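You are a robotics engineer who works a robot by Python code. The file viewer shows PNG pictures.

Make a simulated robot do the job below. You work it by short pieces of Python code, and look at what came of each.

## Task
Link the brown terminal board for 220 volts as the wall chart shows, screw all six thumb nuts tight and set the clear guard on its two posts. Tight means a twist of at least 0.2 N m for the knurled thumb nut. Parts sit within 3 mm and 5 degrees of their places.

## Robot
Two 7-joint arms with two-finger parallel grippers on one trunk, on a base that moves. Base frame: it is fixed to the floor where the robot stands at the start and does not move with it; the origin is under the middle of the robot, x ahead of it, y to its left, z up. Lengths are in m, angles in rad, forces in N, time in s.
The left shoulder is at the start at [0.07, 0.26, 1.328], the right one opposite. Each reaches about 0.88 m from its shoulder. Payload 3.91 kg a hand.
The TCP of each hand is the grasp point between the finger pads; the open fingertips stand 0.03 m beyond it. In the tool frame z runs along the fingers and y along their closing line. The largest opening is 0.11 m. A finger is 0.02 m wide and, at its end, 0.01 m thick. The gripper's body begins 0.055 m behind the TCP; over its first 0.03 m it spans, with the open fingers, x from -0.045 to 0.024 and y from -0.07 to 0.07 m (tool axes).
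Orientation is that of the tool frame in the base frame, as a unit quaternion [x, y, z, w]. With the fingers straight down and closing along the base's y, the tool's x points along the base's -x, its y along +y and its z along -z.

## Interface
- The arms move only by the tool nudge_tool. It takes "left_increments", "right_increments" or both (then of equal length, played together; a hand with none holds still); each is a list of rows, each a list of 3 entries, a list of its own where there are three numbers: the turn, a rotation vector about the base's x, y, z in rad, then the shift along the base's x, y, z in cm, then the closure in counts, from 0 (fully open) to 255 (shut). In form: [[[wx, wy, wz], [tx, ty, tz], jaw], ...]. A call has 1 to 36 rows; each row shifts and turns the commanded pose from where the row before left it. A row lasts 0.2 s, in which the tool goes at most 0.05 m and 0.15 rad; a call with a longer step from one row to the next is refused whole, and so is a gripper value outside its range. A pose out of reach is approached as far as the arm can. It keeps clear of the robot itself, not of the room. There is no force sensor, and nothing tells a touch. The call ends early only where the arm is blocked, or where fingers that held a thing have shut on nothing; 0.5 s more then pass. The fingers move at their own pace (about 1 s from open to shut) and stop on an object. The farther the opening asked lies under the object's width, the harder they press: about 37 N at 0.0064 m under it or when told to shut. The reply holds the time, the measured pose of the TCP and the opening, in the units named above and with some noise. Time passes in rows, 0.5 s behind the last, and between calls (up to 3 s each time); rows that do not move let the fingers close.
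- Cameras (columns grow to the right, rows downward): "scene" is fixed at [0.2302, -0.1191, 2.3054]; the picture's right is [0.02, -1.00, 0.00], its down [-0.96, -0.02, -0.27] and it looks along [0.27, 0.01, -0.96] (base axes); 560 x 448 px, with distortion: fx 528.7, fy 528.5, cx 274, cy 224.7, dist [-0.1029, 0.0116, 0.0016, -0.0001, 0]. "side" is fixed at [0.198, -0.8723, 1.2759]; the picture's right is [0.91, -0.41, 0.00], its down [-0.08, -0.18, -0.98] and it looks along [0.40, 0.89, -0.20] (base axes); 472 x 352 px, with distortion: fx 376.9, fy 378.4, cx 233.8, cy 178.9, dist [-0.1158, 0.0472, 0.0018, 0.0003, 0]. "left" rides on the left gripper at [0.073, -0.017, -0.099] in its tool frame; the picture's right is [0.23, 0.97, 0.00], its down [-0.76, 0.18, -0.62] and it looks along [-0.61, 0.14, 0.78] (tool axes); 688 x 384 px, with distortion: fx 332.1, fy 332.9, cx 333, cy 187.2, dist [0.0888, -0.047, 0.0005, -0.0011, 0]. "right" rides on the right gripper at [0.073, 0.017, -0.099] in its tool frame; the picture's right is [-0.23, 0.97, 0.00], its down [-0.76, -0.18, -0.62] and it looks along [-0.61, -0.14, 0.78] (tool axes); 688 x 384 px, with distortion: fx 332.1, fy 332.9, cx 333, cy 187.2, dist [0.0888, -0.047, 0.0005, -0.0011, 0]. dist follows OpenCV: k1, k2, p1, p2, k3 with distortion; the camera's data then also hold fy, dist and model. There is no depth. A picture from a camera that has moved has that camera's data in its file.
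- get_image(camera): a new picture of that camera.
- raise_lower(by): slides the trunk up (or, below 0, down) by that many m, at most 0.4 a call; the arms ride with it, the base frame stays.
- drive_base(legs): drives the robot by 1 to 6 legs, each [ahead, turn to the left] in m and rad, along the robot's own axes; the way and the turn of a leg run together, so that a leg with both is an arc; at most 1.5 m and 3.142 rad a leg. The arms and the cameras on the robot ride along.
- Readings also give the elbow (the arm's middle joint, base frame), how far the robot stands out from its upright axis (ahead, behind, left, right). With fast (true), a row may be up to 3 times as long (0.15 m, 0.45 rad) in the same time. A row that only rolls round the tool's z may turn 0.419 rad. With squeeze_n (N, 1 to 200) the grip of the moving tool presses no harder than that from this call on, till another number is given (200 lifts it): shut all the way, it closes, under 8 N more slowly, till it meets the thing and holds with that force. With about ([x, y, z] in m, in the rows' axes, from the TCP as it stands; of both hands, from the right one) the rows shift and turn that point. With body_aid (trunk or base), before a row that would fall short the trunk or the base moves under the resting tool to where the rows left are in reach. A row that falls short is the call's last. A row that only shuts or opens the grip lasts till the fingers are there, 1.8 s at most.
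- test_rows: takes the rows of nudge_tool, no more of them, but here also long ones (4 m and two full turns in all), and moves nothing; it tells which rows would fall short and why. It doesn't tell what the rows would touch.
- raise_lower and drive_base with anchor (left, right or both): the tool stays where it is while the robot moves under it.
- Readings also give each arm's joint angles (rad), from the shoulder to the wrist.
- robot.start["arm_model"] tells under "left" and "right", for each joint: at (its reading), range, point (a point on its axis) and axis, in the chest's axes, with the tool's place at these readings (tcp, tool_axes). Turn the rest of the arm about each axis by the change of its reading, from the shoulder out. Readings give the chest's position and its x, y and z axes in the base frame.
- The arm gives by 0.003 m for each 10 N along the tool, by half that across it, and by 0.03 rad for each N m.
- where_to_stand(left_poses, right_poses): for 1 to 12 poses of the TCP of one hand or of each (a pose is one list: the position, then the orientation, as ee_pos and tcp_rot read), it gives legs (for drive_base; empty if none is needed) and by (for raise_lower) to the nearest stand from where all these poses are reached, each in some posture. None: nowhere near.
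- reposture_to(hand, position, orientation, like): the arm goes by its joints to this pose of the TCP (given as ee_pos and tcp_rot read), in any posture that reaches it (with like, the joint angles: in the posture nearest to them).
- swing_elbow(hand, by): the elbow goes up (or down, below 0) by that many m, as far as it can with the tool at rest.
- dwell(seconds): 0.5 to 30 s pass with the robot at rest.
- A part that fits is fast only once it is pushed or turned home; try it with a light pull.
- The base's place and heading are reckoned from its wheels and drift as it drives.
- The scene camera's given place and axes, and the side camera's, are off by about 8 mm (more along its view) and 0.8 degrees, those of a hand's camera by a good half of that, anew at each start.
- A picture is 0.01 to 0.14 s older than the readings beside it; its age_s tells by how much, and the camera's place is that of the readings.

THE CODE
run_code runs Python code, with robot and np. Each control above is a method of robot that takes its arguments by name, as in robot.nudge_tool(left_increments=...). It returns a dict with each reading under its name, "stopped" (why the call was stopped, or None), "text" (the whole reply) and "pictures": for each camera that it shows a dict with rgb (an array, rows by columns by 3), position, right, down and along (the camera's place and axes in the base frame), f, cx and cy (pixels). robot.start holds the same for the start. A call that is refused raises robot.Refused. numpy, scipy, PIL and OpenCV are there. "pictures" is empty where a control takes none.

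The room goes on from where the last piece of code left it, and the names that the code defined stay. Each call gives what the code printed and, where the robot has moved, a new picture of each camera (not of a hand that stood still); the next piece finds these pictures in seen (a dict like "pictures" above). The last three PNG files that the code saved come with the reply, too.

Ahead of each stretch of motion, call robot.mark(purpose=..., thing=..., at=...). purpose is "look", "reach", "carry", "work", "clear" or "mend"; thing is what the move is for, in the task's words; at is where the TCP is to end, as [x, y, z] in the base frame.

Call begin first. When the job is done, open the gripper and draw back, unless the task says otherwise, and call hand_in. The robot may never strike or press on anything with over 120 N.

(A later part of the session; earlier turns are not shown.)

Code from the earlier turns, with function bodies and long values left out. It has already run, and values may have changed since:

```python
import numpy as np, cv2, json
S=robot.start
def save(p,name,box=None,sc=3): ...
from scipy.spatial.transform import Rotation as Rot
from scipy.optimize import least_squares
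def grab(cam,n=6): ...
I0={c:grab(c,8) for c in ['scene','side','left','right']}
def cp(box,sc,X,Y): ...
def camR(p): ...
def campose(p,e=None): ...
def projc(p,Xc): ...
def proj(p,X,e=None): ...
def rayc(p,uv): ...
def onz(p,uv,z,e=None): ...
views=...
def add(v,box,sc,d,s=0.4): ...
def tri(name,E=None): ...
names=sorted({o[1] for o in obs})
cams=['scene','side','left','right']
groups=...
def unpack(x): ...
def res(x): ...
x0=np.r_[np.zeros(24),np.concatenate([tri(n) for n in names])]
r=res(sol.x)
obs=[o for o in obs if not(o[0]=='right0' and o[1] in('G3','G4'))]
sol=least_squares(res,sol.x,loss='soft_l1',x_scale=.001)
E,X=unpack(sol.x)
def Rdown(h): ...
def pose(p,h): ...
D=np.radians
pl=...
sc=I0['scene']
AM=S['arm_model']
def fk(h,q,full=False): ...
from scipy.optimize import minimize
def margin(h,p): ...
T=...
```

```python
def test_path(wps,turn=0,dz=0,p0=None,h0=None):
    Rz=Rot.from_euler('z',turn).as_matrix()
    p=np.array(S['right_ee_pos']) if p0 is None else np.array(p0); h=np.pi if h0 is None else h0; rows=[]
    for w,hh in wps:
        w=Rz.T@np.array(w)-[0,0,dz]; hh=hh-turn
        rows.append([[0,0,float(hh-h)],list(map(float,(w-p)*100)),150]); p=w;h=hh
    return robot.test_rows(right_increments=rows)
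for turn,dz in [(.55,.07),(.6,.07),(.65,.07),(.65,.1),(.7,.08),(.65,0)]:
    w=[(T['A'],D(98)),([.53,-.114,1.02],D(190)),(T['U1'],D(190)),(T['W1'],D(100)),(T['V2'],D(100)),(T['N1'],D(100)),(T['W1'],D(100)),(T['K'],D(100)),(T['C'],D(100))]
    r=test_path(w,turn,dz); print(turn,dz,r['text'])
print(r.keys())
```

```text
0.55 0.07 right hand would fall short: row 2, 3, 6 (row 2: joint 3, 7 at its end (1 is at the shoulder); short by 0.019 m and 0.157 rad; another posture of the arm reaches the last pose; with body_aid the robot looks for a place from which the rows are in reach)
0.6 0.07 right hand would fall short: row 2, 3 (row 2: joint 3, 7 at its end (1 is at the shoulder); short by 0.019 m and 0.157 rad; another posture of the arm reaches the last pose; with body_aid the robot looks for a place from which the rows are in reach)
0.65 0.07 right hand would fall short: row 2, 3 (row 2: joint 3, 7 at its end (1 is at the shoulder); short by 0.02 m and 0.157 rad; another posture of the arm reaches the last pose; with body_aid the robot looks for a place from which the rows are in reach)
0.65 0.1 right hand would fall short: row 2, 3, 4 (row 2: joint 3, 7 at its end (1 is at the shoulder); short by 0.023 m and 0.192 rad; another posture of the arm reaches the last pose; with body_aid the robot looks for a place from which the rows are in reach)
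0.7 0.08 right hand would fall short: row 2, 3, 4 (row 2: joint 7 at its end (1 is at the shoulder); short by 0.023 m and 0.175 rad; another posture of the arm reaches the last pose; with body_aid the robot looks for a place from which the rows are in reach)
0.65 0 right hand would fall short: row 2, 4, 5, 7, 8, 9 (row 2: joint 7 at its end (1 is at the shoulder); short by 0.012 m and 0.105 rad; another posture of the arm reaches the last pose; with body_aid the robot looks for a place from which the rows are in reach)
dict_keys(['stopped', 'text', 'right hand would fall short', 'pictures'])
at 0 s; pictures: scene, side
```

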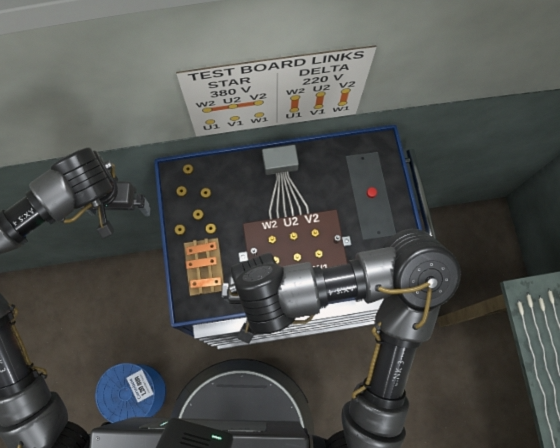

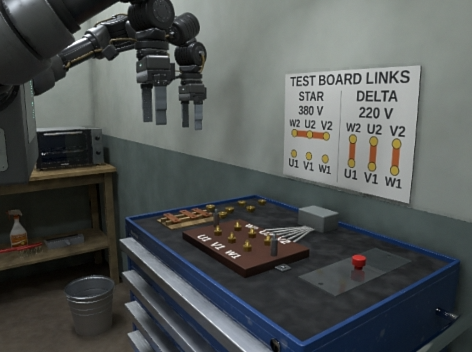

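```python
for turn,dz in [(.6,.07),(.62,.08),(.65,.07),(.65,.1)]:
    w=[(T['A'],D(98)),([.53,-.114,1.05],D(10)),([.497,.072,1.0],D(100)),([.552,-.224,1.05],D(10)),(T['N1'],D(150)),(T['W1'],D(120)),(T['K'],D(10)),(T['C'],D(100))]
    r=test_path(w,turn,dz); print(turn,dz,r['text'])
    w=[(T['N1'],D(170)),([.504,-.119,1.02],D(160)),([.504,-.119,1.02],D(0)),([.504,-.119,1.02],D(-150))]
    r=test_path(w,turn,dz); print('   ',r['text'])
```

```text
0.6 0.07 every row is in reach
    right hand would fall short: row 1 (row 1: joint 3, 7 at its end (1 is at the shoulder); short by 0.085 m and 0.122 rad; another posture of the arm reaches the last pose; with body_aid the robot looks for a place from which the rows are in reach)
0.62 0.08 every row is in reach
    right hand would fall short: row 1 (row 1: joint 3, 7 at its end (1 is at the shoulder); short by 0.086 m and 0.122 rad; another posture of the arm reaches the last pose; with body_aid the robot looks for a place from which the rows are in reach)
0.65 0.07 every row is in reach
    right hand would fall short: row 1 (row 1: joint 3, 7 at its end (1 is at the shoulder); short by 0.074 m and 0.105 rad; another posture of the arm reaches the last pose; with body_aid the robot looks for a place from which the rows are in reach)
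0.65 0.1 every row is in reach
    right hand would fall short: row 1 (row 1: joint 3, 7 at its end (1 is at the shoulder); short by 0.082 m and 0.122 rad; another posture of the arm reaches the last pose; with body_aid the robot looks for a place from which the rows are in reach)
at 0 s; pictures: scene, side
```

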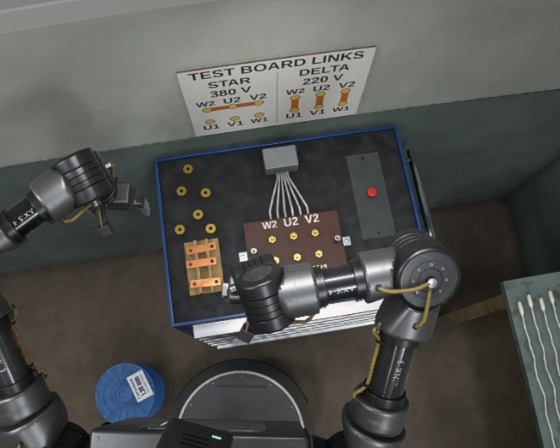

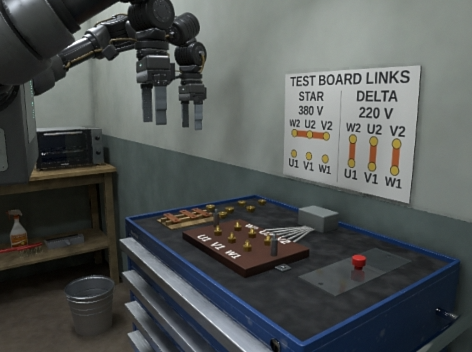

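```python
LOG=[]
def show(r):
    R=Rot.from_quat(r['right_tcp_rot']).as_matrix()
    print('t',r['t'],'stop',r['stopped'],'pos',np.array(r['right_ee_pos']),'head %.2f'%np.degrees(np.arctan2(R[1,0],R[0,0])),'tilt',R[:2,2],'w',r['right_width'],'q',np.array(r['right_joint angles']),'chest',r['chest position'])
robot.mark(purpose='reach',thing='first link',at=[0.445,0.058,0.997])
r=robot.drive_base(legs=[[0,0.65]]); print(r['text'])
r=robot.raise_lower(by=0.07,anchor='right'); print(r['text']); show(r); last=r
```

```text
t: 2.7
left_ee_pos: [0.3172, 0.5211, 1.2288]
left_tcp_rot: [-0.317, 0.949, 0.0, 0.0]
left_width: 0.11
left_joint angles: [2.091, 0.421, -1.932, 1.527, -1.461, 0.476, 2.616]
left_elbow: [0.0736, 0.5431, 1.496]
right_ee_pos: [0.3549, 0.1546, 1.2657]
right_tcp_rot: [-0.316, 0.949, -0.001, -0.001]
right_width: 0.11
right_joint angles: [2.121, 0.279, -1.466, 2.169, -1.461, 0.578, -2.759]
right_elbow: [0.51, -0.0366, 1.5233]
trunk travel left (down, up): [-0.838, 0.102]
robot x, y, heading: [0.0011, -0.0011, 0.643]
stands out: [0.618, 0.284, 0.467, 0.401]
chest position: [-0.0, 0.0004, 1.3275]
chest axes: [[0.7999, 0.6001, -0.0002], [-0.6001, 0.7999, -0.0001], [0.0001, 0.0002, 1.0]]
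t: 4.5
left_ee_pos: [0.3169, 0.521, 1.2995]
left_tcp_rot: [-0.317, 0.949, 0.0, 0.0]
left_width: 0.11
left_joint angles: [2.094, 0.421, -1.934, 1.525, -1.463, 0.48, 2.615]
left_elbow: [0.0757, 0.5416, 1.5658]
right_ee_pos: [0.355, 0.1542, 1.2652]
right_tcp_rot: [-0.316, 0.949, -0.001, -0.001]
right_width: 0.11
right_joint angles: [1.984, 0.262, -1.538, 2.25, -1.419, 0.396, -2.688]
right_elbow: [0.524, -0.0133, 1.5476]
trunk travel left (down, up): [-0.908, 0.032]
robot x, y, heading: [0.0011, -0.0011, 0.643]
stands out: [0.618, 0.284, 0.467, 0.395]
chest position: [-0.0003, 0.0001, 1.3958]
chest axes: [[0.8, 0.6, -0.0002], [-0.6, 0.8, -0.0002], [0.0, 0.0003, 1.0]]
t 4.5 stop None pos [0.355  0.1542 1.2652] head -143.17 tilt [-0.0013 -0.0025] w 0.11 q [ 1.984  0.262 -1.538  2.25  -1.419  0.396 -2.688] chest [-0.0003, 0.0001, 1.3958]
at 4 s; pictures: scene, right, left, side
```

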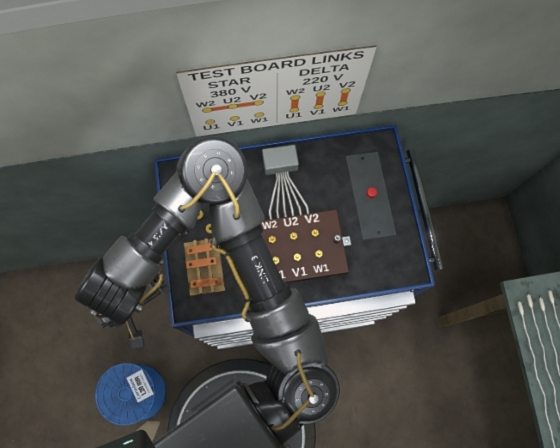

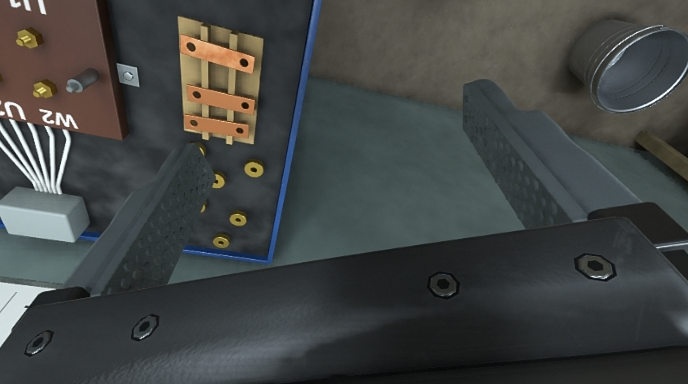

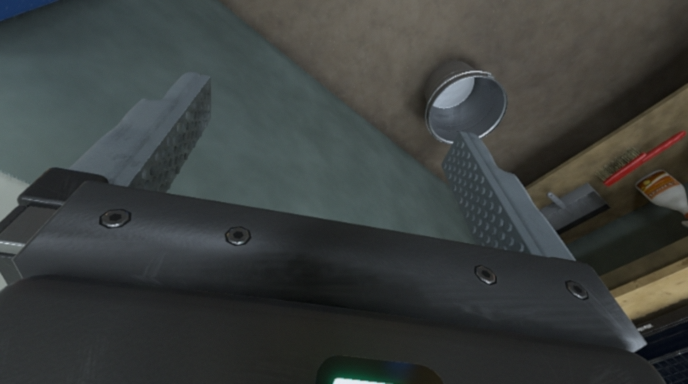

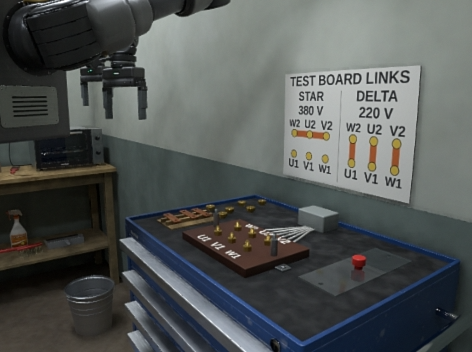

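```python
def snap(name,n=4,cam='right'):
    p=grab(cam,n); p['tcp']=np.array(last['right_ee_pos']); p['Rt']=Rot.from_quat(last['right_tcp_rot']).as_matrix(); p['w']=last['right_width']; p['q']=np.array(last['right_joint angles'])
    p['cmd']=(C['p'].copy(),C['h']); views[name]=(cam,p); return p
C=dict(p=np.array(last['right_ee_pos']),h=D(216.83),j=0)
snap('r1'); snap('scene1',6,'scene')
def jaw(w): return int(round(255*(1-w/0.11)))
def plan(wps,v=0.035,wmax=0.14,ease=True):
    """wps: list of (pos,heading,jaw[,v]); returns absolute samples"""
    out=[];p,h,j=C['p'].copy(),C['h'],C['j']
    for w in wps:
        p1=np.array(w[0],float);h1=h if w[1] is None else w[1];j1=j if w[2] is None else w[2]; vv=w[3] if len(w)>3 else v
        n=max(1,int(np.ceil(np.linalg.norm(p1-p)/vv-1e-9)),int(np.ceil(abs(h1-h)/wmax-1e-9)))
        for i in range(1,n+1):
            s=i/n; out.append((p+(p1-p)*s,h+(h1-h)*s,int(round(j+(j1-j)*s))))
        p,h,j=p1,h1,j1
    return out
def torows(smp):
    rows=[];p,h=C['p'],C['h']
    for p1,h1,j in smp:
        rows.append([[0.,0.,float(h1-h)],[float(a) for a in (p1-p)*100],int(j)]);p,h=p1,h1
    return rows
def run(smp,quiet=False,**kw):
    global last
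    for i in range(0,len(smp),36):
        part=smp[i:i+36]
        r=robot.nudge_tool(right_increments=torows(part),**kw); last=r
        C['p'],C['h'],C['j']=part[-1][0].copy(),part[-1][1],part[-1][2]
        LOG.append((dict(C),{k:v for k,v in r.items() if k!='pictures'}))
        if r['stopped']: print(r['text']); raise RuntimeError('stopped')
    if not quiet: rep()
    return r
def meas(r=None):
    r=r or last; R=Rot.from_quat(r['right_tcp_rot']).as_matrix(); h=np.arctan2(R[1,0],R[0,0]); h=C['h']+(h-C['h']+np.pi)%(2*np.pi)-np.pi
    return np.array(r['right_ee_pos']),h,R
def rep():
    p,h,R=meas()
    print('t',last['t'],'pos',p,'err mm',np.round((p-C['p'])*1e3,1),'h %.2f herr %.4f'%(np.degrees(h),h-C['h']),'tilt',R[:2,2],'w',last['right_width'],'q',np.array(last['right_joint angles']),'cz',last['chest position'][2])
def go(wps,quiet=False,**kw):
    pk={k:kw.pop(k) for k in ('v','wmax') if k in kw}
    return run(plan(wps,**pk),quiet,**kw)
cA=(X['Al']+X['Ar'])/2
robot.mark(purpose='reach',thing='first link',at=[cA[0],cA[1],0.997])
r=go([([cA[0],cA[1],1.075],D(97.3),jaw(.032))])
print(r['text'], r['pictures'].keys())
p=snap('r2'); save(p,'a.png',None,2); save(views['r1'][1],'b.png',(0,0,300,270),4)
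```

```text
t 8.0 pos [0.4456 0.0586 1.0753] err mm [0.2 0.7 0.3] h 97.29 herr -0.0001 tilt [-0.0026 -0.003 ] w 0.032 q [ 1.705  0.557 -2.028  2.272 -1.199 -0.152 -0.963] cz 1.3982
t: 8.0
left_ee_pos: [0.317, 0.5206, 1.2998]
left_tcp_rot: [-0.317, 0.949, 0.0, 0.0]
left_width: 0.11
left_joint angles: [2.091, 0.421, -1.934, 1.527, -1.461, 0.476, 2.616]
left_elbow: [0.0749, 0.5429, 1.5668]
right_ee_pos: [0.4456, 0.0586, 1.0753]
right_tcp_rot: [0.661, 0.751, -0.002, 0.0]
right_width: 0.032
right_joint angles: [1.705, 0.557, -2.028, 2.272, -1.199, -0.152, -0.963]
right_elbow: [0.5862, -0.1067, 1.4275]
right joints allow a turn about the tool's z of: [3.84, -1.92]
trunk travel left (down, up): [-0.908, 0.032]
robot x, y, heading: [0.0011, -0.0011, 0.643]
stands out: [0.618, 0.284, 0.467, 0.512]
chest position: [-0.0006, 0.0009, 1.3982]
chest axes: [[0.8, 0.6, -0.0001], [-0.6, 0.8, 0.0], [0.0001, 0.0001, 1.0]] dict_keys([])
at 8 s; pictures: scene, right, side, a.png, b.png
```

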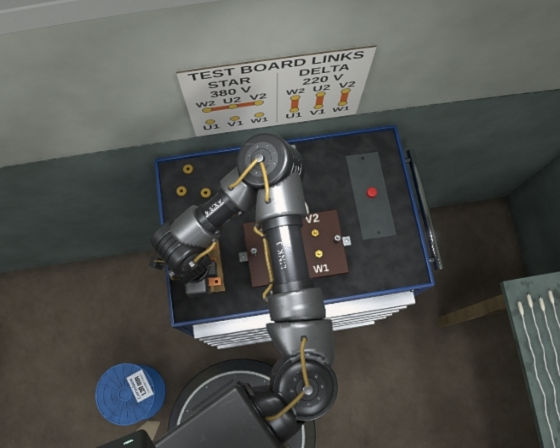

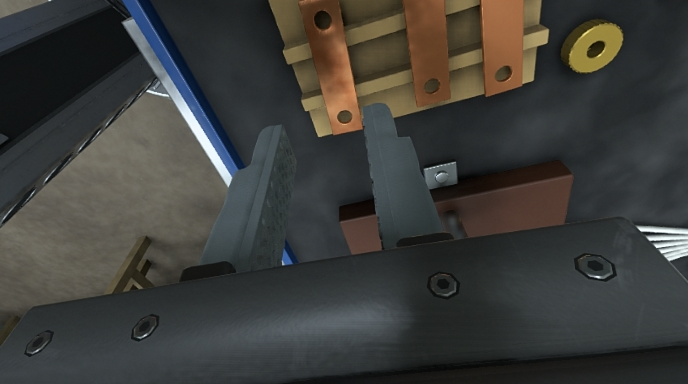

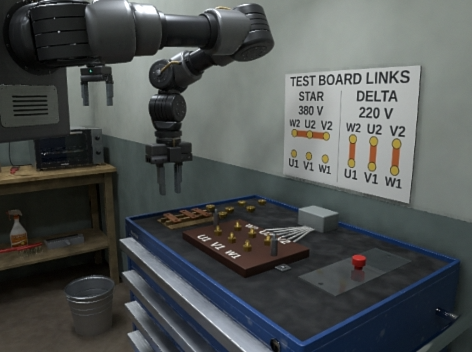

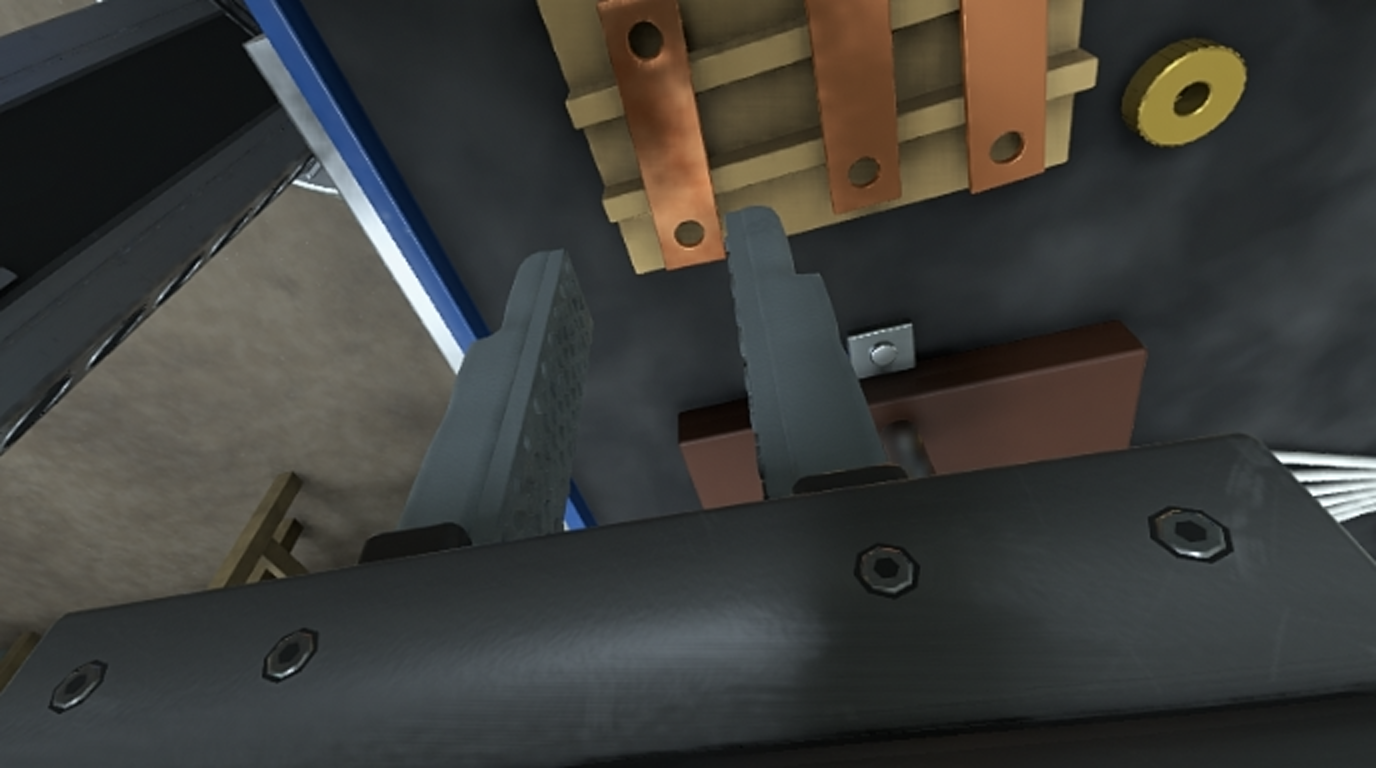

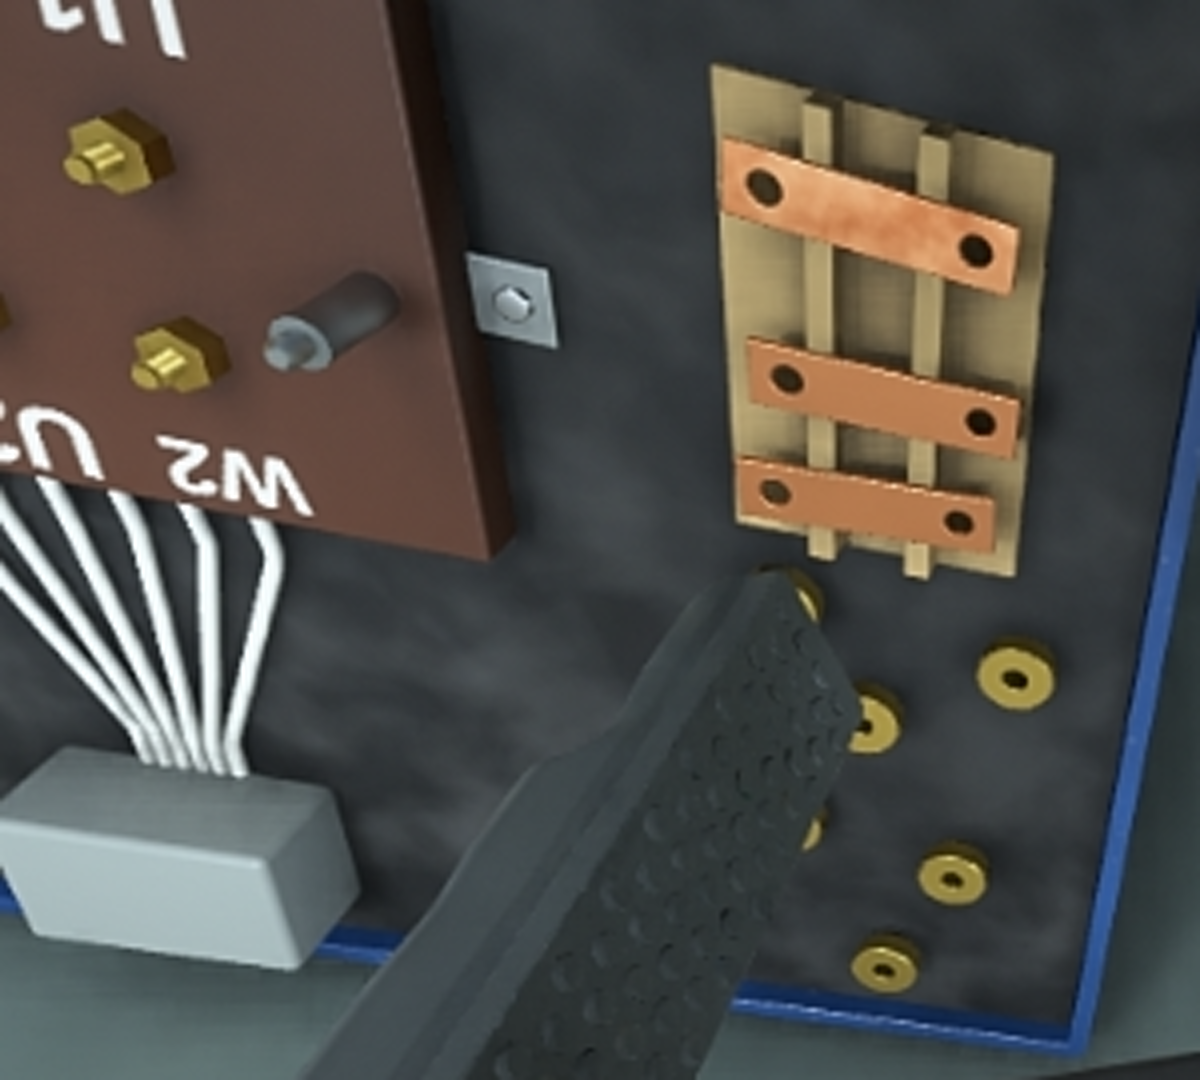

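```python
add('r1',(0,0),4,dict(Ar=(764,187),Al=(975,250),Br=(787,379),Bl=(980,422),Cr=(775,491),Cl=(958,522),N5=(1015,679),N2=(952,878),N1=(884,970),tL=(512,303),BFL=(489,559),pU1=(80,169),pW2=(146,375),hU1=(110,157),hW2=(170,362),sPL=(298,343),pPL=(277,353),RNL=(1054,154),RNR=(711,64),RFR=(737,522),RFL=(1015,576),X4=(264,860),X1=(294,968)),.35)
p=views['r2'][1]
save(p,'a.png',(240,0,460,200),6); save(p,'b.png',(420,0,640,200),6)
print(p['Rt'].T@(p['position']-p['tcp']), p['Rt'].T@camR(p))
p=views['r1'][1]
print(p['Rt'].T@(p['position']-p['tcp']), p['Rt'].T@camR(p))
```

```text
[ 0.0728  0.0157 -0.0996] [[-0.2282 -0.7604 -0.608 ]
 [ 0.9736 -0.1792 -0.1413]
 [-0.0015 -0.6242  0.7813]]
[ 0.0742  0.0174 -0.0996] [[-0.2259 -0.7611 -0.6081]
 [ 0.9742 -0.1776 -0.1396]
 [-0.0018 -0.6239  0.7815]]
at 8 s; pictures: a.png, b.png
```

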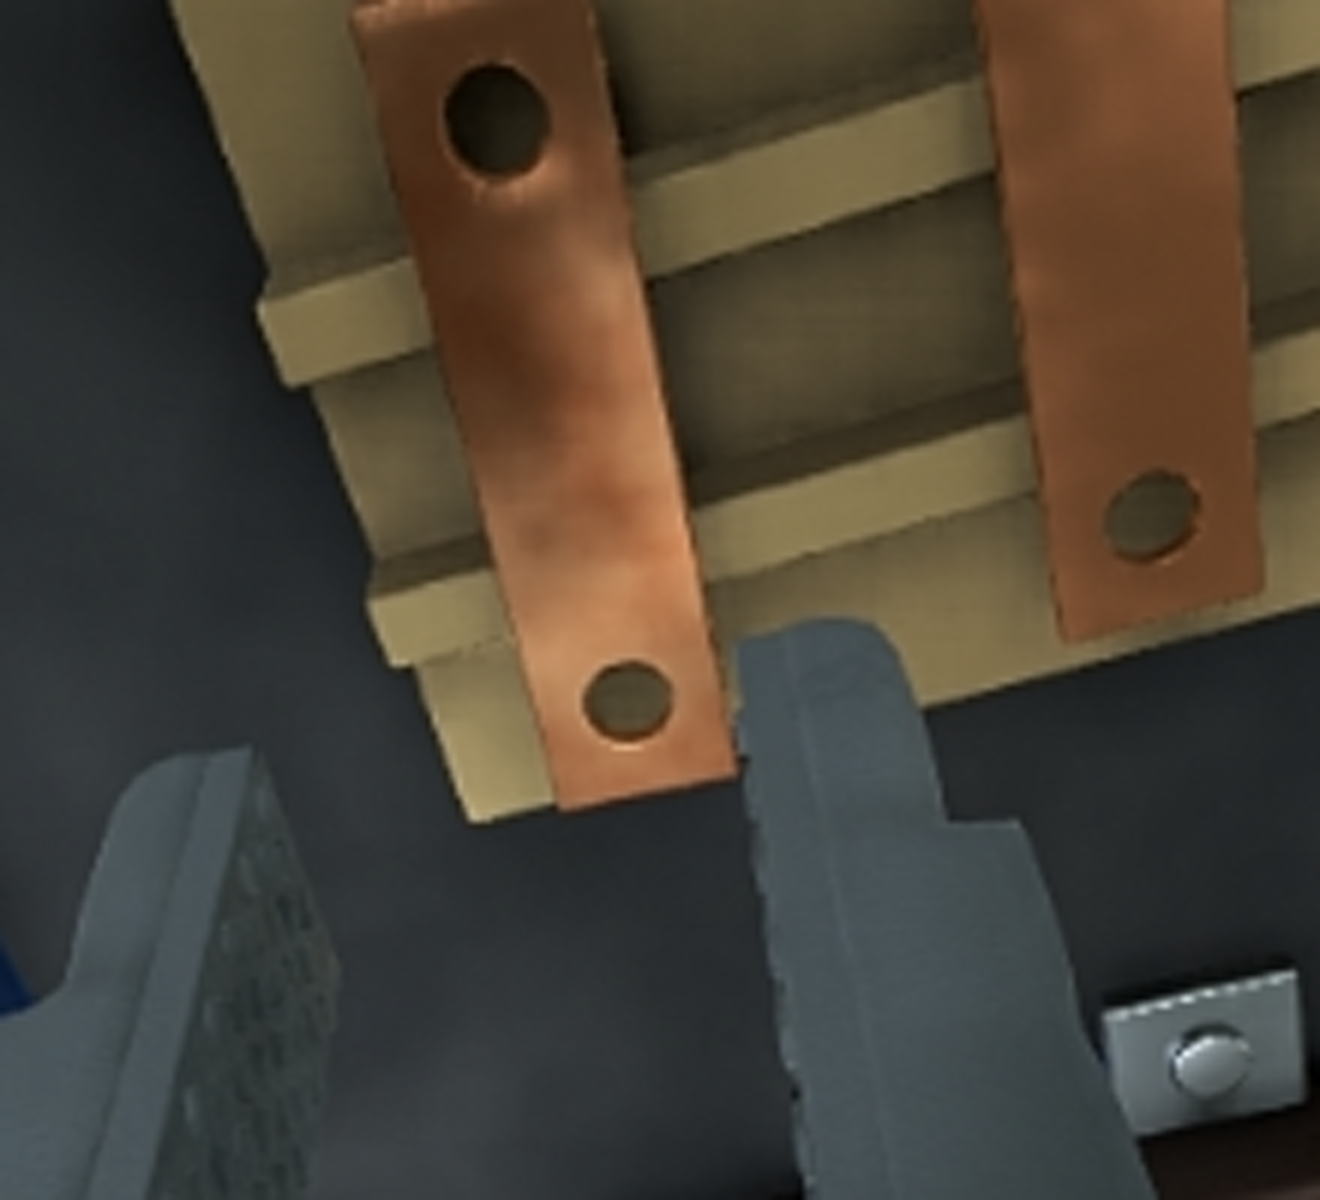

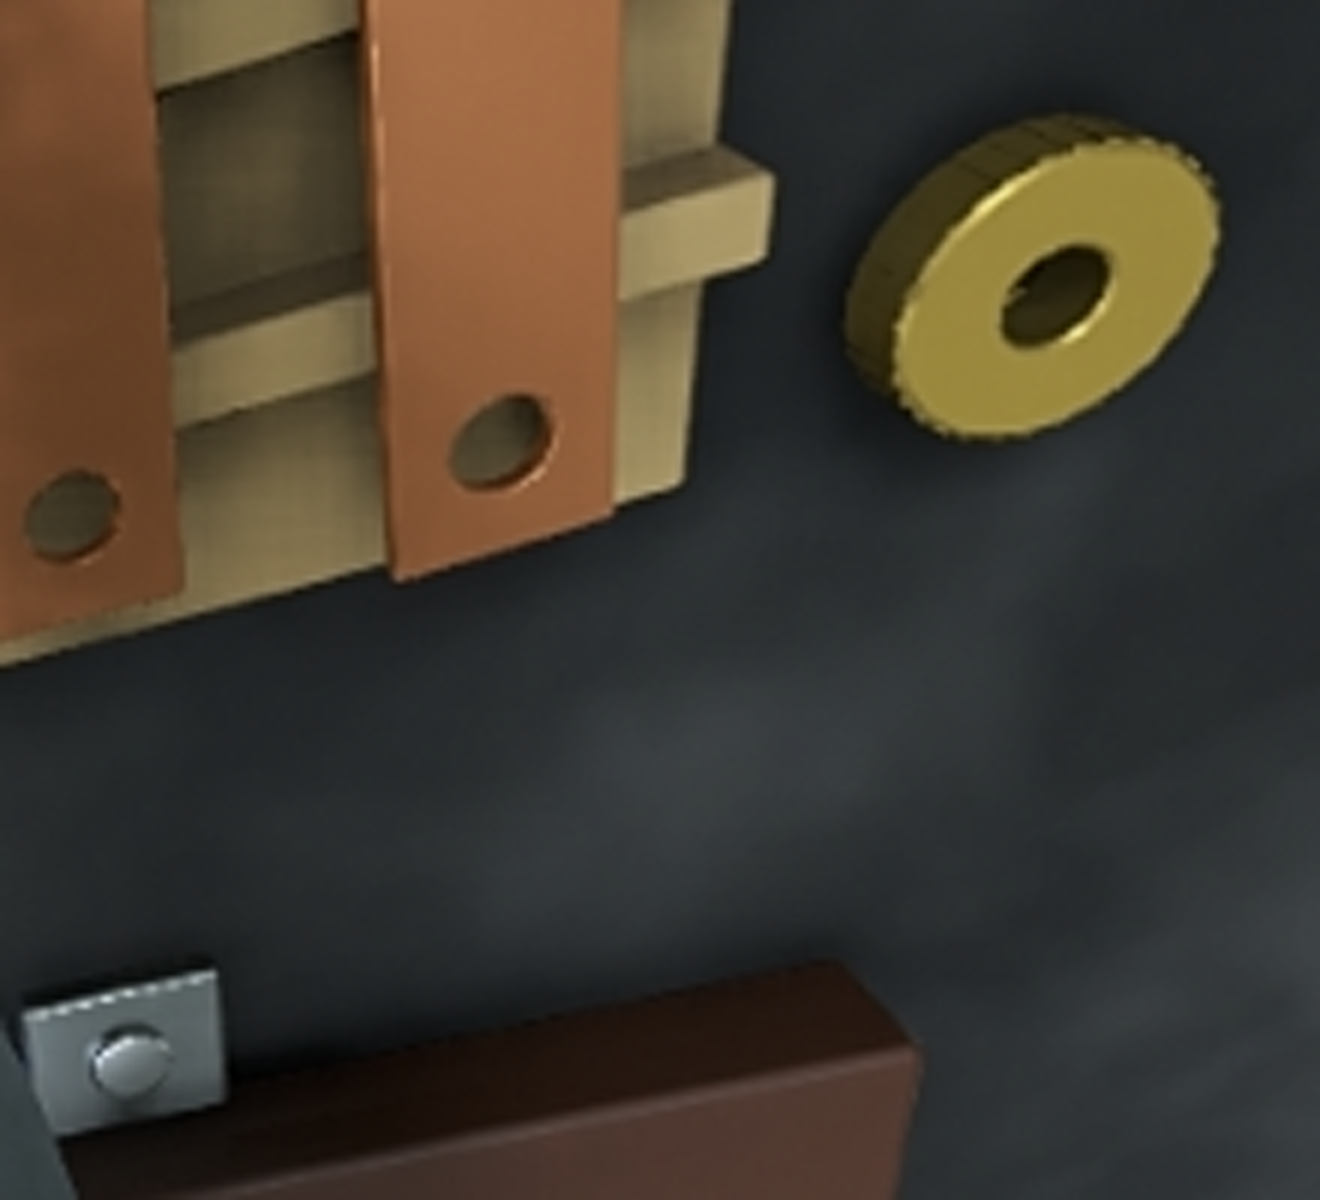

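```python
add('r2',(240,0),6,dict(Al=(497,123),Ar=(628,702),Br=(1154,517),RNR=(471,823),tL=(1211,1063)),.25)
add('r2',(420,0),6,dict(Cr=(503,443),N6=(1057,296),RFR=(684,487),BFL=(920,1047)),.3)
add('r2',(0,0),2,dict(BNL=(680,444)),.5)
a_=np.arctan2(.017,.073); b_=np.arccos(.7822)
M_al=np.array([-np.cos(a_)*np.sin(b_),-np.sin(a_)*np.sin(b_),np.cos(b_)]); M_r=np.array([-np.sin(a_),np.cos(a_),0]); Mc=np.array([M_r,np.cross(M_al,M_r),M_al]).T; Mp=np.array([.073,.017,-.099])
def toolpose(p):
    Rt=camR(p)@Mc.T; return np.array(p['position'])-Rt@Mp,Rt
from scipy.sparse import lil_matrix
groups[-1]=['RFR','RNL','RNR','RFL']
tobs=[]  # observations of tool-fixed points: (view,fn(par)->xyz in tool,uv,sigma)
def tipobs(v,side,uv,w,s=.4): tobs.append((v,side,np.array(uv),w,s))
def bundle(verbose=True,sp=.0003,sr=.001):
    global E,X,VE,TP
    names=sorted({o[1] for o in obs}); hv=sorted({o[0] for o in obs if views[o[0]][0] in('left','right')})
    ni={n:i for i,n in enumerate(names)}; n0=24+6*len(hv)+3
    byv={v:(np.array([ni[o[1]] for o in obs if o[0]==v]),np.array([o[2] for o in obs if o[0]==v]),np.array([o[3] for o in obs if o[0]==v])) for v in dict.fromkeys(o[0] for o in obs)}
    def un(x): return {c:x[6*i:6*i+6] for i,c in enumerate(cams)},{v:x[24+6*i:30+6*i] for i,v in enumerate(hv)},x[n0-3:n0],x[n0:].reshape(-1,3)
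    def rs(x):
        E,VE,TP,XX=un(x); r=[]
        for v,(ii,uv,s) in byv.items():
            c,p=views[v]; r.append(((proj(p,XX[ii],E[c]+VE.get(v,0))-uv)/s[:,None]).ravel())
        for v,side,uv,w,s in tobs:
            p=views[v][1]; t,Rt=toolpose(p); r.append((proj(p,t+Rt@np.array([TP[0],side*(w/2+TP[1]),TP[2]]),E['right'])-uv)/s)
        r.append((TP-[.009,0,.03])/[.002,.001,.001])
        for c in cams:
            f=1 if c in('scene','side') else .55
            r.append(E[c]/(np.array([.005,.005,.008,.008,.008,.008])*f))
        for v in hv: r.append(VE[v]/(np.array([.002]*3+[.003]*3) if v in('left0','right0') else np.array([sp]*3+[sr]*3)))
        for g in groups:
            z=np.array([XX[ni[k],2] for k in g if k in ni]); r.append((z-z.mean())/.0001)
        return np.concatenate(r)
    x0=np.r_[np.concatenate([E[c] for c in cams]),np.zeros(6*len(hv)),.009,0,.03,np.concatenate([X[n] if n in X else tri(n,E) for n in names])]
    sol=least_squares(rs,x0,loss='soft_l1',f_scale=2,x_scale=.001)
    E,VE,TP,XX=un(sol.x); X={n:XX[i] for i,n in enumerate(names)}
    sd=np.sqrt(np.abs(np.diag(np.linalg.pinv(sol.jac.T@sol.jac))))
    if verbose:
        print('E right',E['right'],'sd',sd[18:24],'TP',TP)
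        for v,(ii,uv,s) in byv.items():
            c,p=views[v]; d=proj(p,XX[ii],E[c]+VE.get(v,0))-uv
            print(v,'rms %.2f'%np.sqrt((d**2).mean()),np.round(VE.get(v,np.zeros(1))*1e3,1),[(names[i],np.round(e,1)) for i,e in zip(ii,d) if np.linalg.norm(e)>1])
tipobs('r2',-1,cp((240,0),6,250,747),.032); tipobs('r2',1,cp((240,0),6,736,640),.032)
tipobs('right0',1,cp((170,0),3,882,251),.11,.6)
bundle()
for k in ['Al','Ar','Bl','Br','Cl','Cr','N6','hU1','hW2','pU1','RNR','RFR','RNL','RFL']: print(k,X[k])
for v in ['right0','r1','r2']:
    t,Rt=toolpose(views[v][1]); print(v,t,Rt[:2,2],np.degrees(np.arctan2(Rt[1,0],Rt[0,0])))
p=views['r2'][1]; e=E['right']+VE['r2']; t,Rt=toolpose(p); zl=X['Al'][2]
for nm,uv,z in [('rail1',[(258,307),(287,386),(638,190),(650,277)],zl-.003),('rail2',[(368,602),(391,666),(695,515),(712,585)],zl-.003),('link',[(352,12),(592,-10),(560,810),(737,773)],zl),('hole',[(444,118),(550,125),(583,704),(673,699)],zl)]:
    print(nm,(onz(p,[cp((240,0),6,*u) for u in uv],z,e)-t)@Rt)
def intool(p,uv,z,e=None):
    e=E['right'] if e is None else e
    c=Mp+Mc@e[:3]; R=Mc@Rot.from_rotvec(e[3:]).as_matrix(); d=rayc(p,uv)@R.T
    return c+d*((z-c[2])/d[...,2:3])
print(intool(p,[cp((240,0),6,*u) for u in [(250,747),(340,965),(736,640),(880,625)]],.03))
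```

```text
E right [ 0.003  -0.0002  0.0061 -0.0034 -0.0016 -0.0001] sd [0.0004 0.0009 0.001  0.002  0.002  0.0019] TP [0.0093 0.001  0.0303]
scene0 rms 0.12 [0.] []
side0 rms 0.26 [0.] []
right0 rms 0.16 [ 0.8 -1.5  0.5 -2.7  1.9 -1.2] []
left0 rms 0.09 [ 0.5  1.6 -1.1 -1.5 -1.2 -1.2] []
r1 rms 0.17 [-0.1  0.2 -0.1 -0.3 -0.3 -0.5] []
r2 rms 0.15 [-0.1 -0.1  0.1  0.4 -0.4  0.3] []
Al [0.4443 0.087  0.9795]
Ar [0.4512 0.0319 0.9795]
Bl [0.4938 0.1007 0.9795]
Br [0.5036 0.0459 0.9795]
Cl [0.5299 0.1026 0.9795]
Cr [0.5427 0.0484 0.9795]
N6 [0.5911 0.0546 0.9752]
hU1 [ 0.507  -0.1159  0.9911]
hW2 [ 0.5619 -0.1063  0.9912]
pU1 [ 0.5067 -0.1156  1.0024]
RNR [0.4314 0.0113 0.9656]
RFR [0.5682 0.0357 0.9656]
RNL [0.4154 0.0991 0.9656]
RFL [0.5514 0.1241 0.9656]
right0 [ 0.3763 -0.0887  1.2673] [-0.0007  0.0006] 179.99529685821332
r1 [0.3538 0.1541 1.2659] [-0.001  -0.0005] -143.11247010258165
r2 [0.4444 0.0581 1.0761] [-0.0013 -0.0046] 97.21316239640379
rail1 [[ 0.0187 -0.0218  0.0995]
 [ 0.0113 -0.0215  0.0995]
 [ 0.0205  0.0145  0.0994]
 [ 0.0131  0.0141  0.0995]]
rail2 [[-0.011  -0.0202  0.0996]
 [-0.0183 -0.0199  0.0997]
 [-0.0096  0.014   0.0996]
 [-0.0172  0.0144  0.0996]]
link [[ 0.0398 -0.0059  0.0964]
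 [ 0.0368  0.0139  0.0964]
 [-0.0372 -0.0062  0.0967]
 [-0.0372  0.0133  0.0967]]
hole [[ 0.0305 -0.0005  0.0964]
 [ 0.0279  0.0082  0.0964]
 [-0.0255 -0.001   0.0967]
 [-0.0271  0.0083  0.0967]]
[[ 0.0093 -0.017   0.03  ]
 [-0.0094 -0.0163  0.03  ]
 [ 0.0095  0.017   0.03  ]
 [ 0.0083  0.0265  0.03  ]]
at 8 s; pictures: none, as the robot has not moved
```

```python
def headof(Rt):
    h=np.arctan2(Rt[1,0],Rt[0,0]); return C['h']+(h-C['h']+np.pi)%(2*np.pi)-np.pi
def offs(p):
    t,Rt=toolpose(p); return t-p['cmd'][0], headof(Rt)-p['cmd'][1]
o,oh=offs(views['r2'][1])
cA=(X['Al']+X['Ar'])/2
robot.mark(purpose='reach',thing='first link',at=[cA[0],cA[1],1.003])
go([(np.array([cA[0],cA[1],1.017])-o,D(100.2),jaw(.029))],v=.02)
p=snap('r3'); print(offs(p),toolpose(p)); save(p,'a.png',(220,0,480,220),5); save(p,'b.png',(400,0,688,220),4)
```

```text
t 9.1 pos [0.4486 0.0601 1.0156] err mm [-0.2  0.9 -0.3] h 100.30 herr 0.0018 tilt [ 0.0015 -0.0013] w 0.0291 q [ 1.56   0.545 -2.063  2.155 -1.152 -0.274 -1.124] cz 1.3982
(array([-0.0011,  0.0005, -0.0006]), np.float64(0.0015256707049622342)) (array([0.4477, 0.0598, 1.0153]), array([[-0.1786,  0.9839,  0.0007],
       [ 0.9839,  0.1786, -0.0019],
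       [-0.0019,  0.0003, -1.    ]]))
at 9 s; pictures: scene, right, side, a.png, b.png
```

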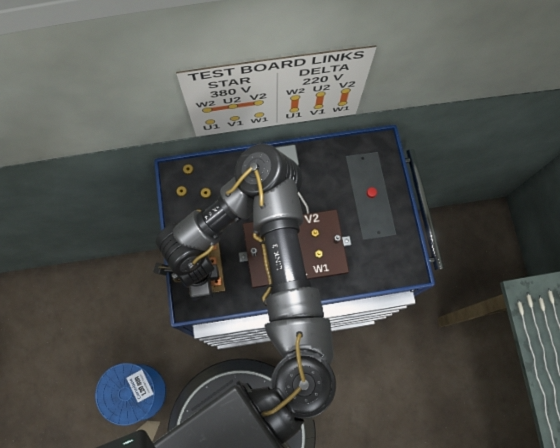

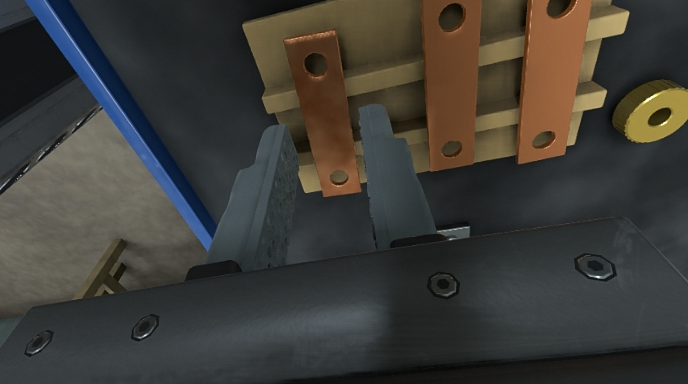

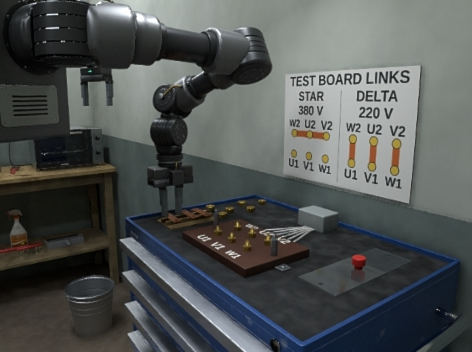

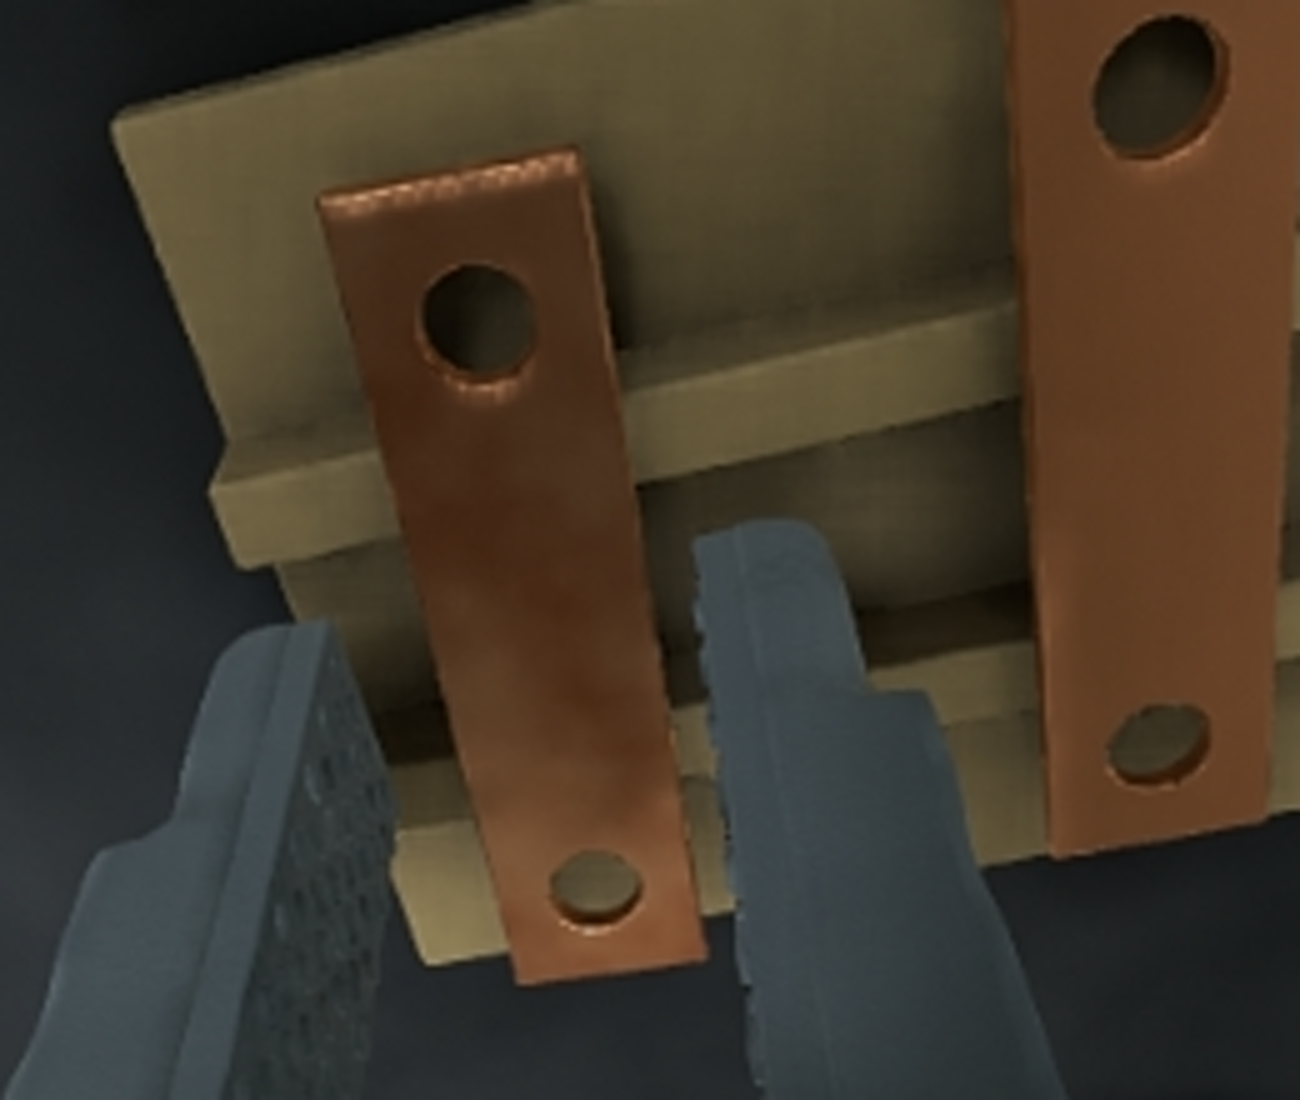

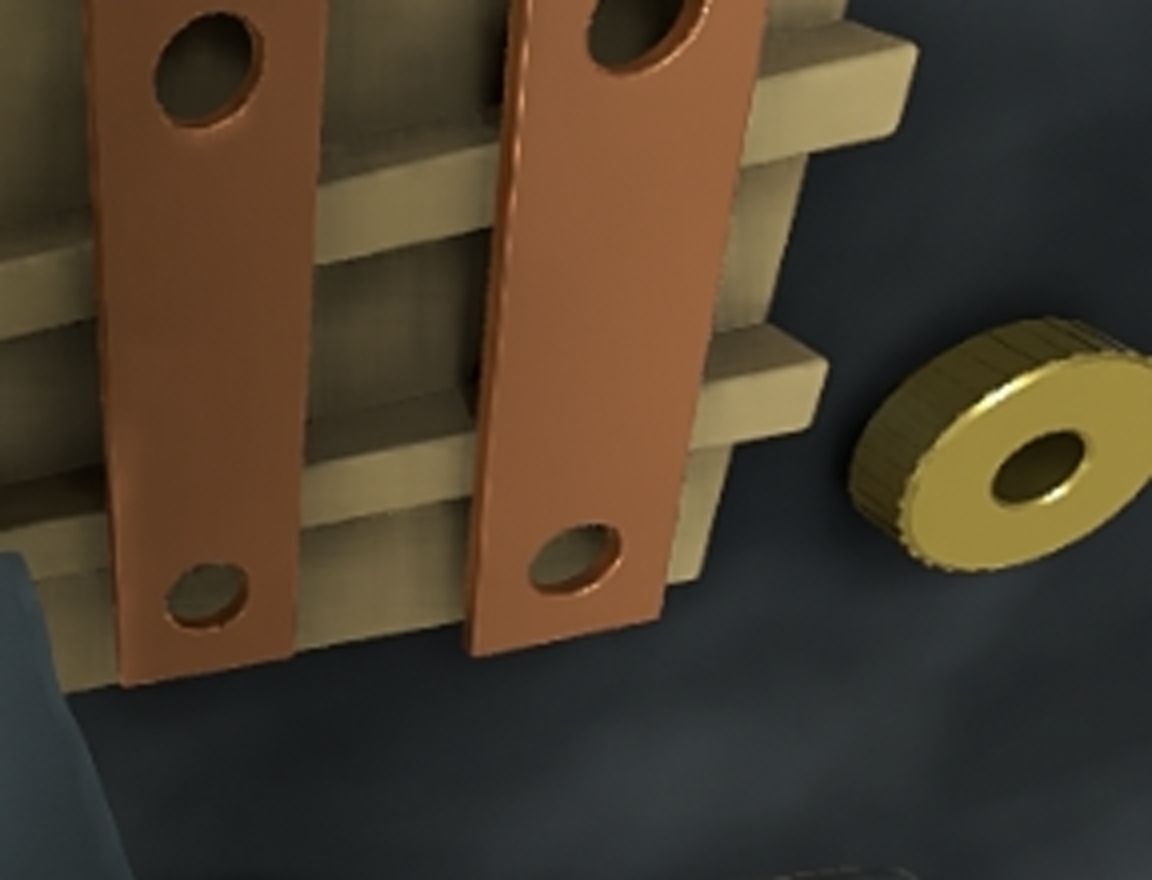

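```python
add('r3',(220,0),5,dict(Al=(478,330),Ar=(596,890),Bl=(1161,89),Br=(1159,745),RNL=(113,126),RNR=(424,966)),.25)
add('r3',(400,0),4,dict(Cr=(576,560),N6=(1041,468),RFR=(697,579)),.3)
tipobs('r3',-1,cp((220,0),5,331,619),.029); tipobs('r3',1,cp((220,0),5,694,539),.029)
bundle()
for k in ['Al','Ar','Bl','Br','Cl','Cr','N6','hU1','hW2','pU1','RNR','RFR','RNL','RFL']: print(k,X[k])
p=views['r3'][1]; e=E['right']+VE['r3']; t,Rt=toolpose(p); zl=X['Al'][2]
for nm,uv,z in [('rail1',[(210,486),(238,569),(637,487),(1018,398)],zl-.002),('rail2',[(388,768),(675,709),(1033,641),(867,730)],zl-.002)]:
    print(nm,(onz(p,[cp((220,0),5,*u) for u in uv],z,e)-t)@Rt)
print((X['Al']-t)@Rt,(X['Ar']-t)@Rt)
```

```text
E right [ 0.0028 -0.0005  0.0059 -0.0039 -0.0014  0.0009] sd [0.0003 0.0008 0.001  0.0019 0.0019 0.0018] TP [0.0096 0.0009 0.0303]
scene0 rms 0.12 [0.] []
side0 rms 0.26 [0.] []
right0 rms 0.16 [ 0.4 -1.6  0.7 -2.7  1.3 -1.4] []
left0 rms 0.09 [ 0.5  1.7 -1.  -1.6 -1.2 -1. ] []
r1 rms 0.19 [-0.1  0.2 -0.1 -0.3 -0.2 -0.5] []
r2 rms 0.19 [ 0.1 -0.2  0.7  0.7 -0.3  0.2] []
r3 rms 0.12 [-0.2  0.1 -0.4 -0.3  0.   0.2] []
Al [0.4445 0.0868 0.9781]
Ar [0.4515 0.0316 0.9781]
Bl [0.4943 0.1005 0.9781]
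Br [0.504  0.0456 0.9781]
Cl [0.5305 0.1023 0.9781]
Cr [0.5434 0.048  0.9781]
N6 [0.5919 0.0542 0.9738]
hU1 [ 0.5073 -0.1168  0.9898]
hW2 [ 0.5624 -0.1072  0.9898]
pU1 [ 0.5069 -0.1165  1.0012]
RNR [0.4313 0.0108 0.9637]
RFR [0.569  0.0352 0.9637]
RNL [0.4159 0.0988 0.9637]
RFL [0.5524 0.1239 0.9637]
rail1 [[ 0.0191 -0.0239  0.0392]
 [ 0.0115 -0.0243  0.0392]
 [ 0.011   0.0111  0.0392]
 [ 0.0111  0.0426  0.0392]]
rail2 [[-0.011  -0.0177  0.0392]
 [-0.0109  0.0102  0.0392]
 [-0.0115  0.0427  0.0393]
 [-0.0173  0.0272  0.0393]]
[0.0272 0.0017 0.0372] [-0.0283 -0.0013  0.0373]
at 9 s; pictures: none, as the robot has not moved
```

```python
g=C['p']+[0,0,-.0135]
robot.mark(purpose='reach',thing='first link',at=list(map(float,g)))
go([(g,None,None,.007),(g,None,255),(g,None,255)],squeeze_n=20)
p=snap('r4'); save(p,'a.png',(220,0,480,240),4)
o,oh=offs(p)
tg=(X['hW1']+X['hV2'])/2
if 0.015<last['right_width']<0.022:
    e=np.array([tg[0],tg[1],1.065])-o
    robot.mark(purpose='carry',thing='first link',at=[float(tg[0]),float(tg[1]),1.016])
    go([(g+[0,0,.02],None,None,.012),(g+[.01,-.025,.065],D(88),None,.03),(e,D(10.1),None)])
    p=snap('r5'); print(offs(p),toolpose(p)); save(p,'b.png',(170,0,600,250),3)
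```

```text
t 11.0 pos [0.4485 0.0604 1.0017] err mm [-0.3  1.2 -0.7] h 100.30 herr 0.0018 tilt [ 0.0018 -0.0041] w 0.0192 q [ 1.532  0.536 -2.08   2.124 -1.129 -0.297 -1.148] cz 1.3992
t 14.4 pos [ 0.5555 -0.2207  1.0663] err mm [-1.4  1.4  1.3] h 10.33 herr 0.0040 tilt [ 0.0043 -0.0036] w 0.0192 q [ 1.831  1.504 -2.122  2.169 -1.316 -0.154 -0.468] cz 1.397
(array([-0.0024,  0.0004,  0.0015]), np.float64(0.004232018067265697)) (array([ 0.5545, -0.2217,  1.0664]), array([[ 0.9837,  0.1795,  0.0038],
       [ 0.1795, -0.9838, -0.0006],
       [ 0.0037,  0.0013, -1.    ]]))
at 14 s; pictures: scene, right, side, a.png, b.png
```

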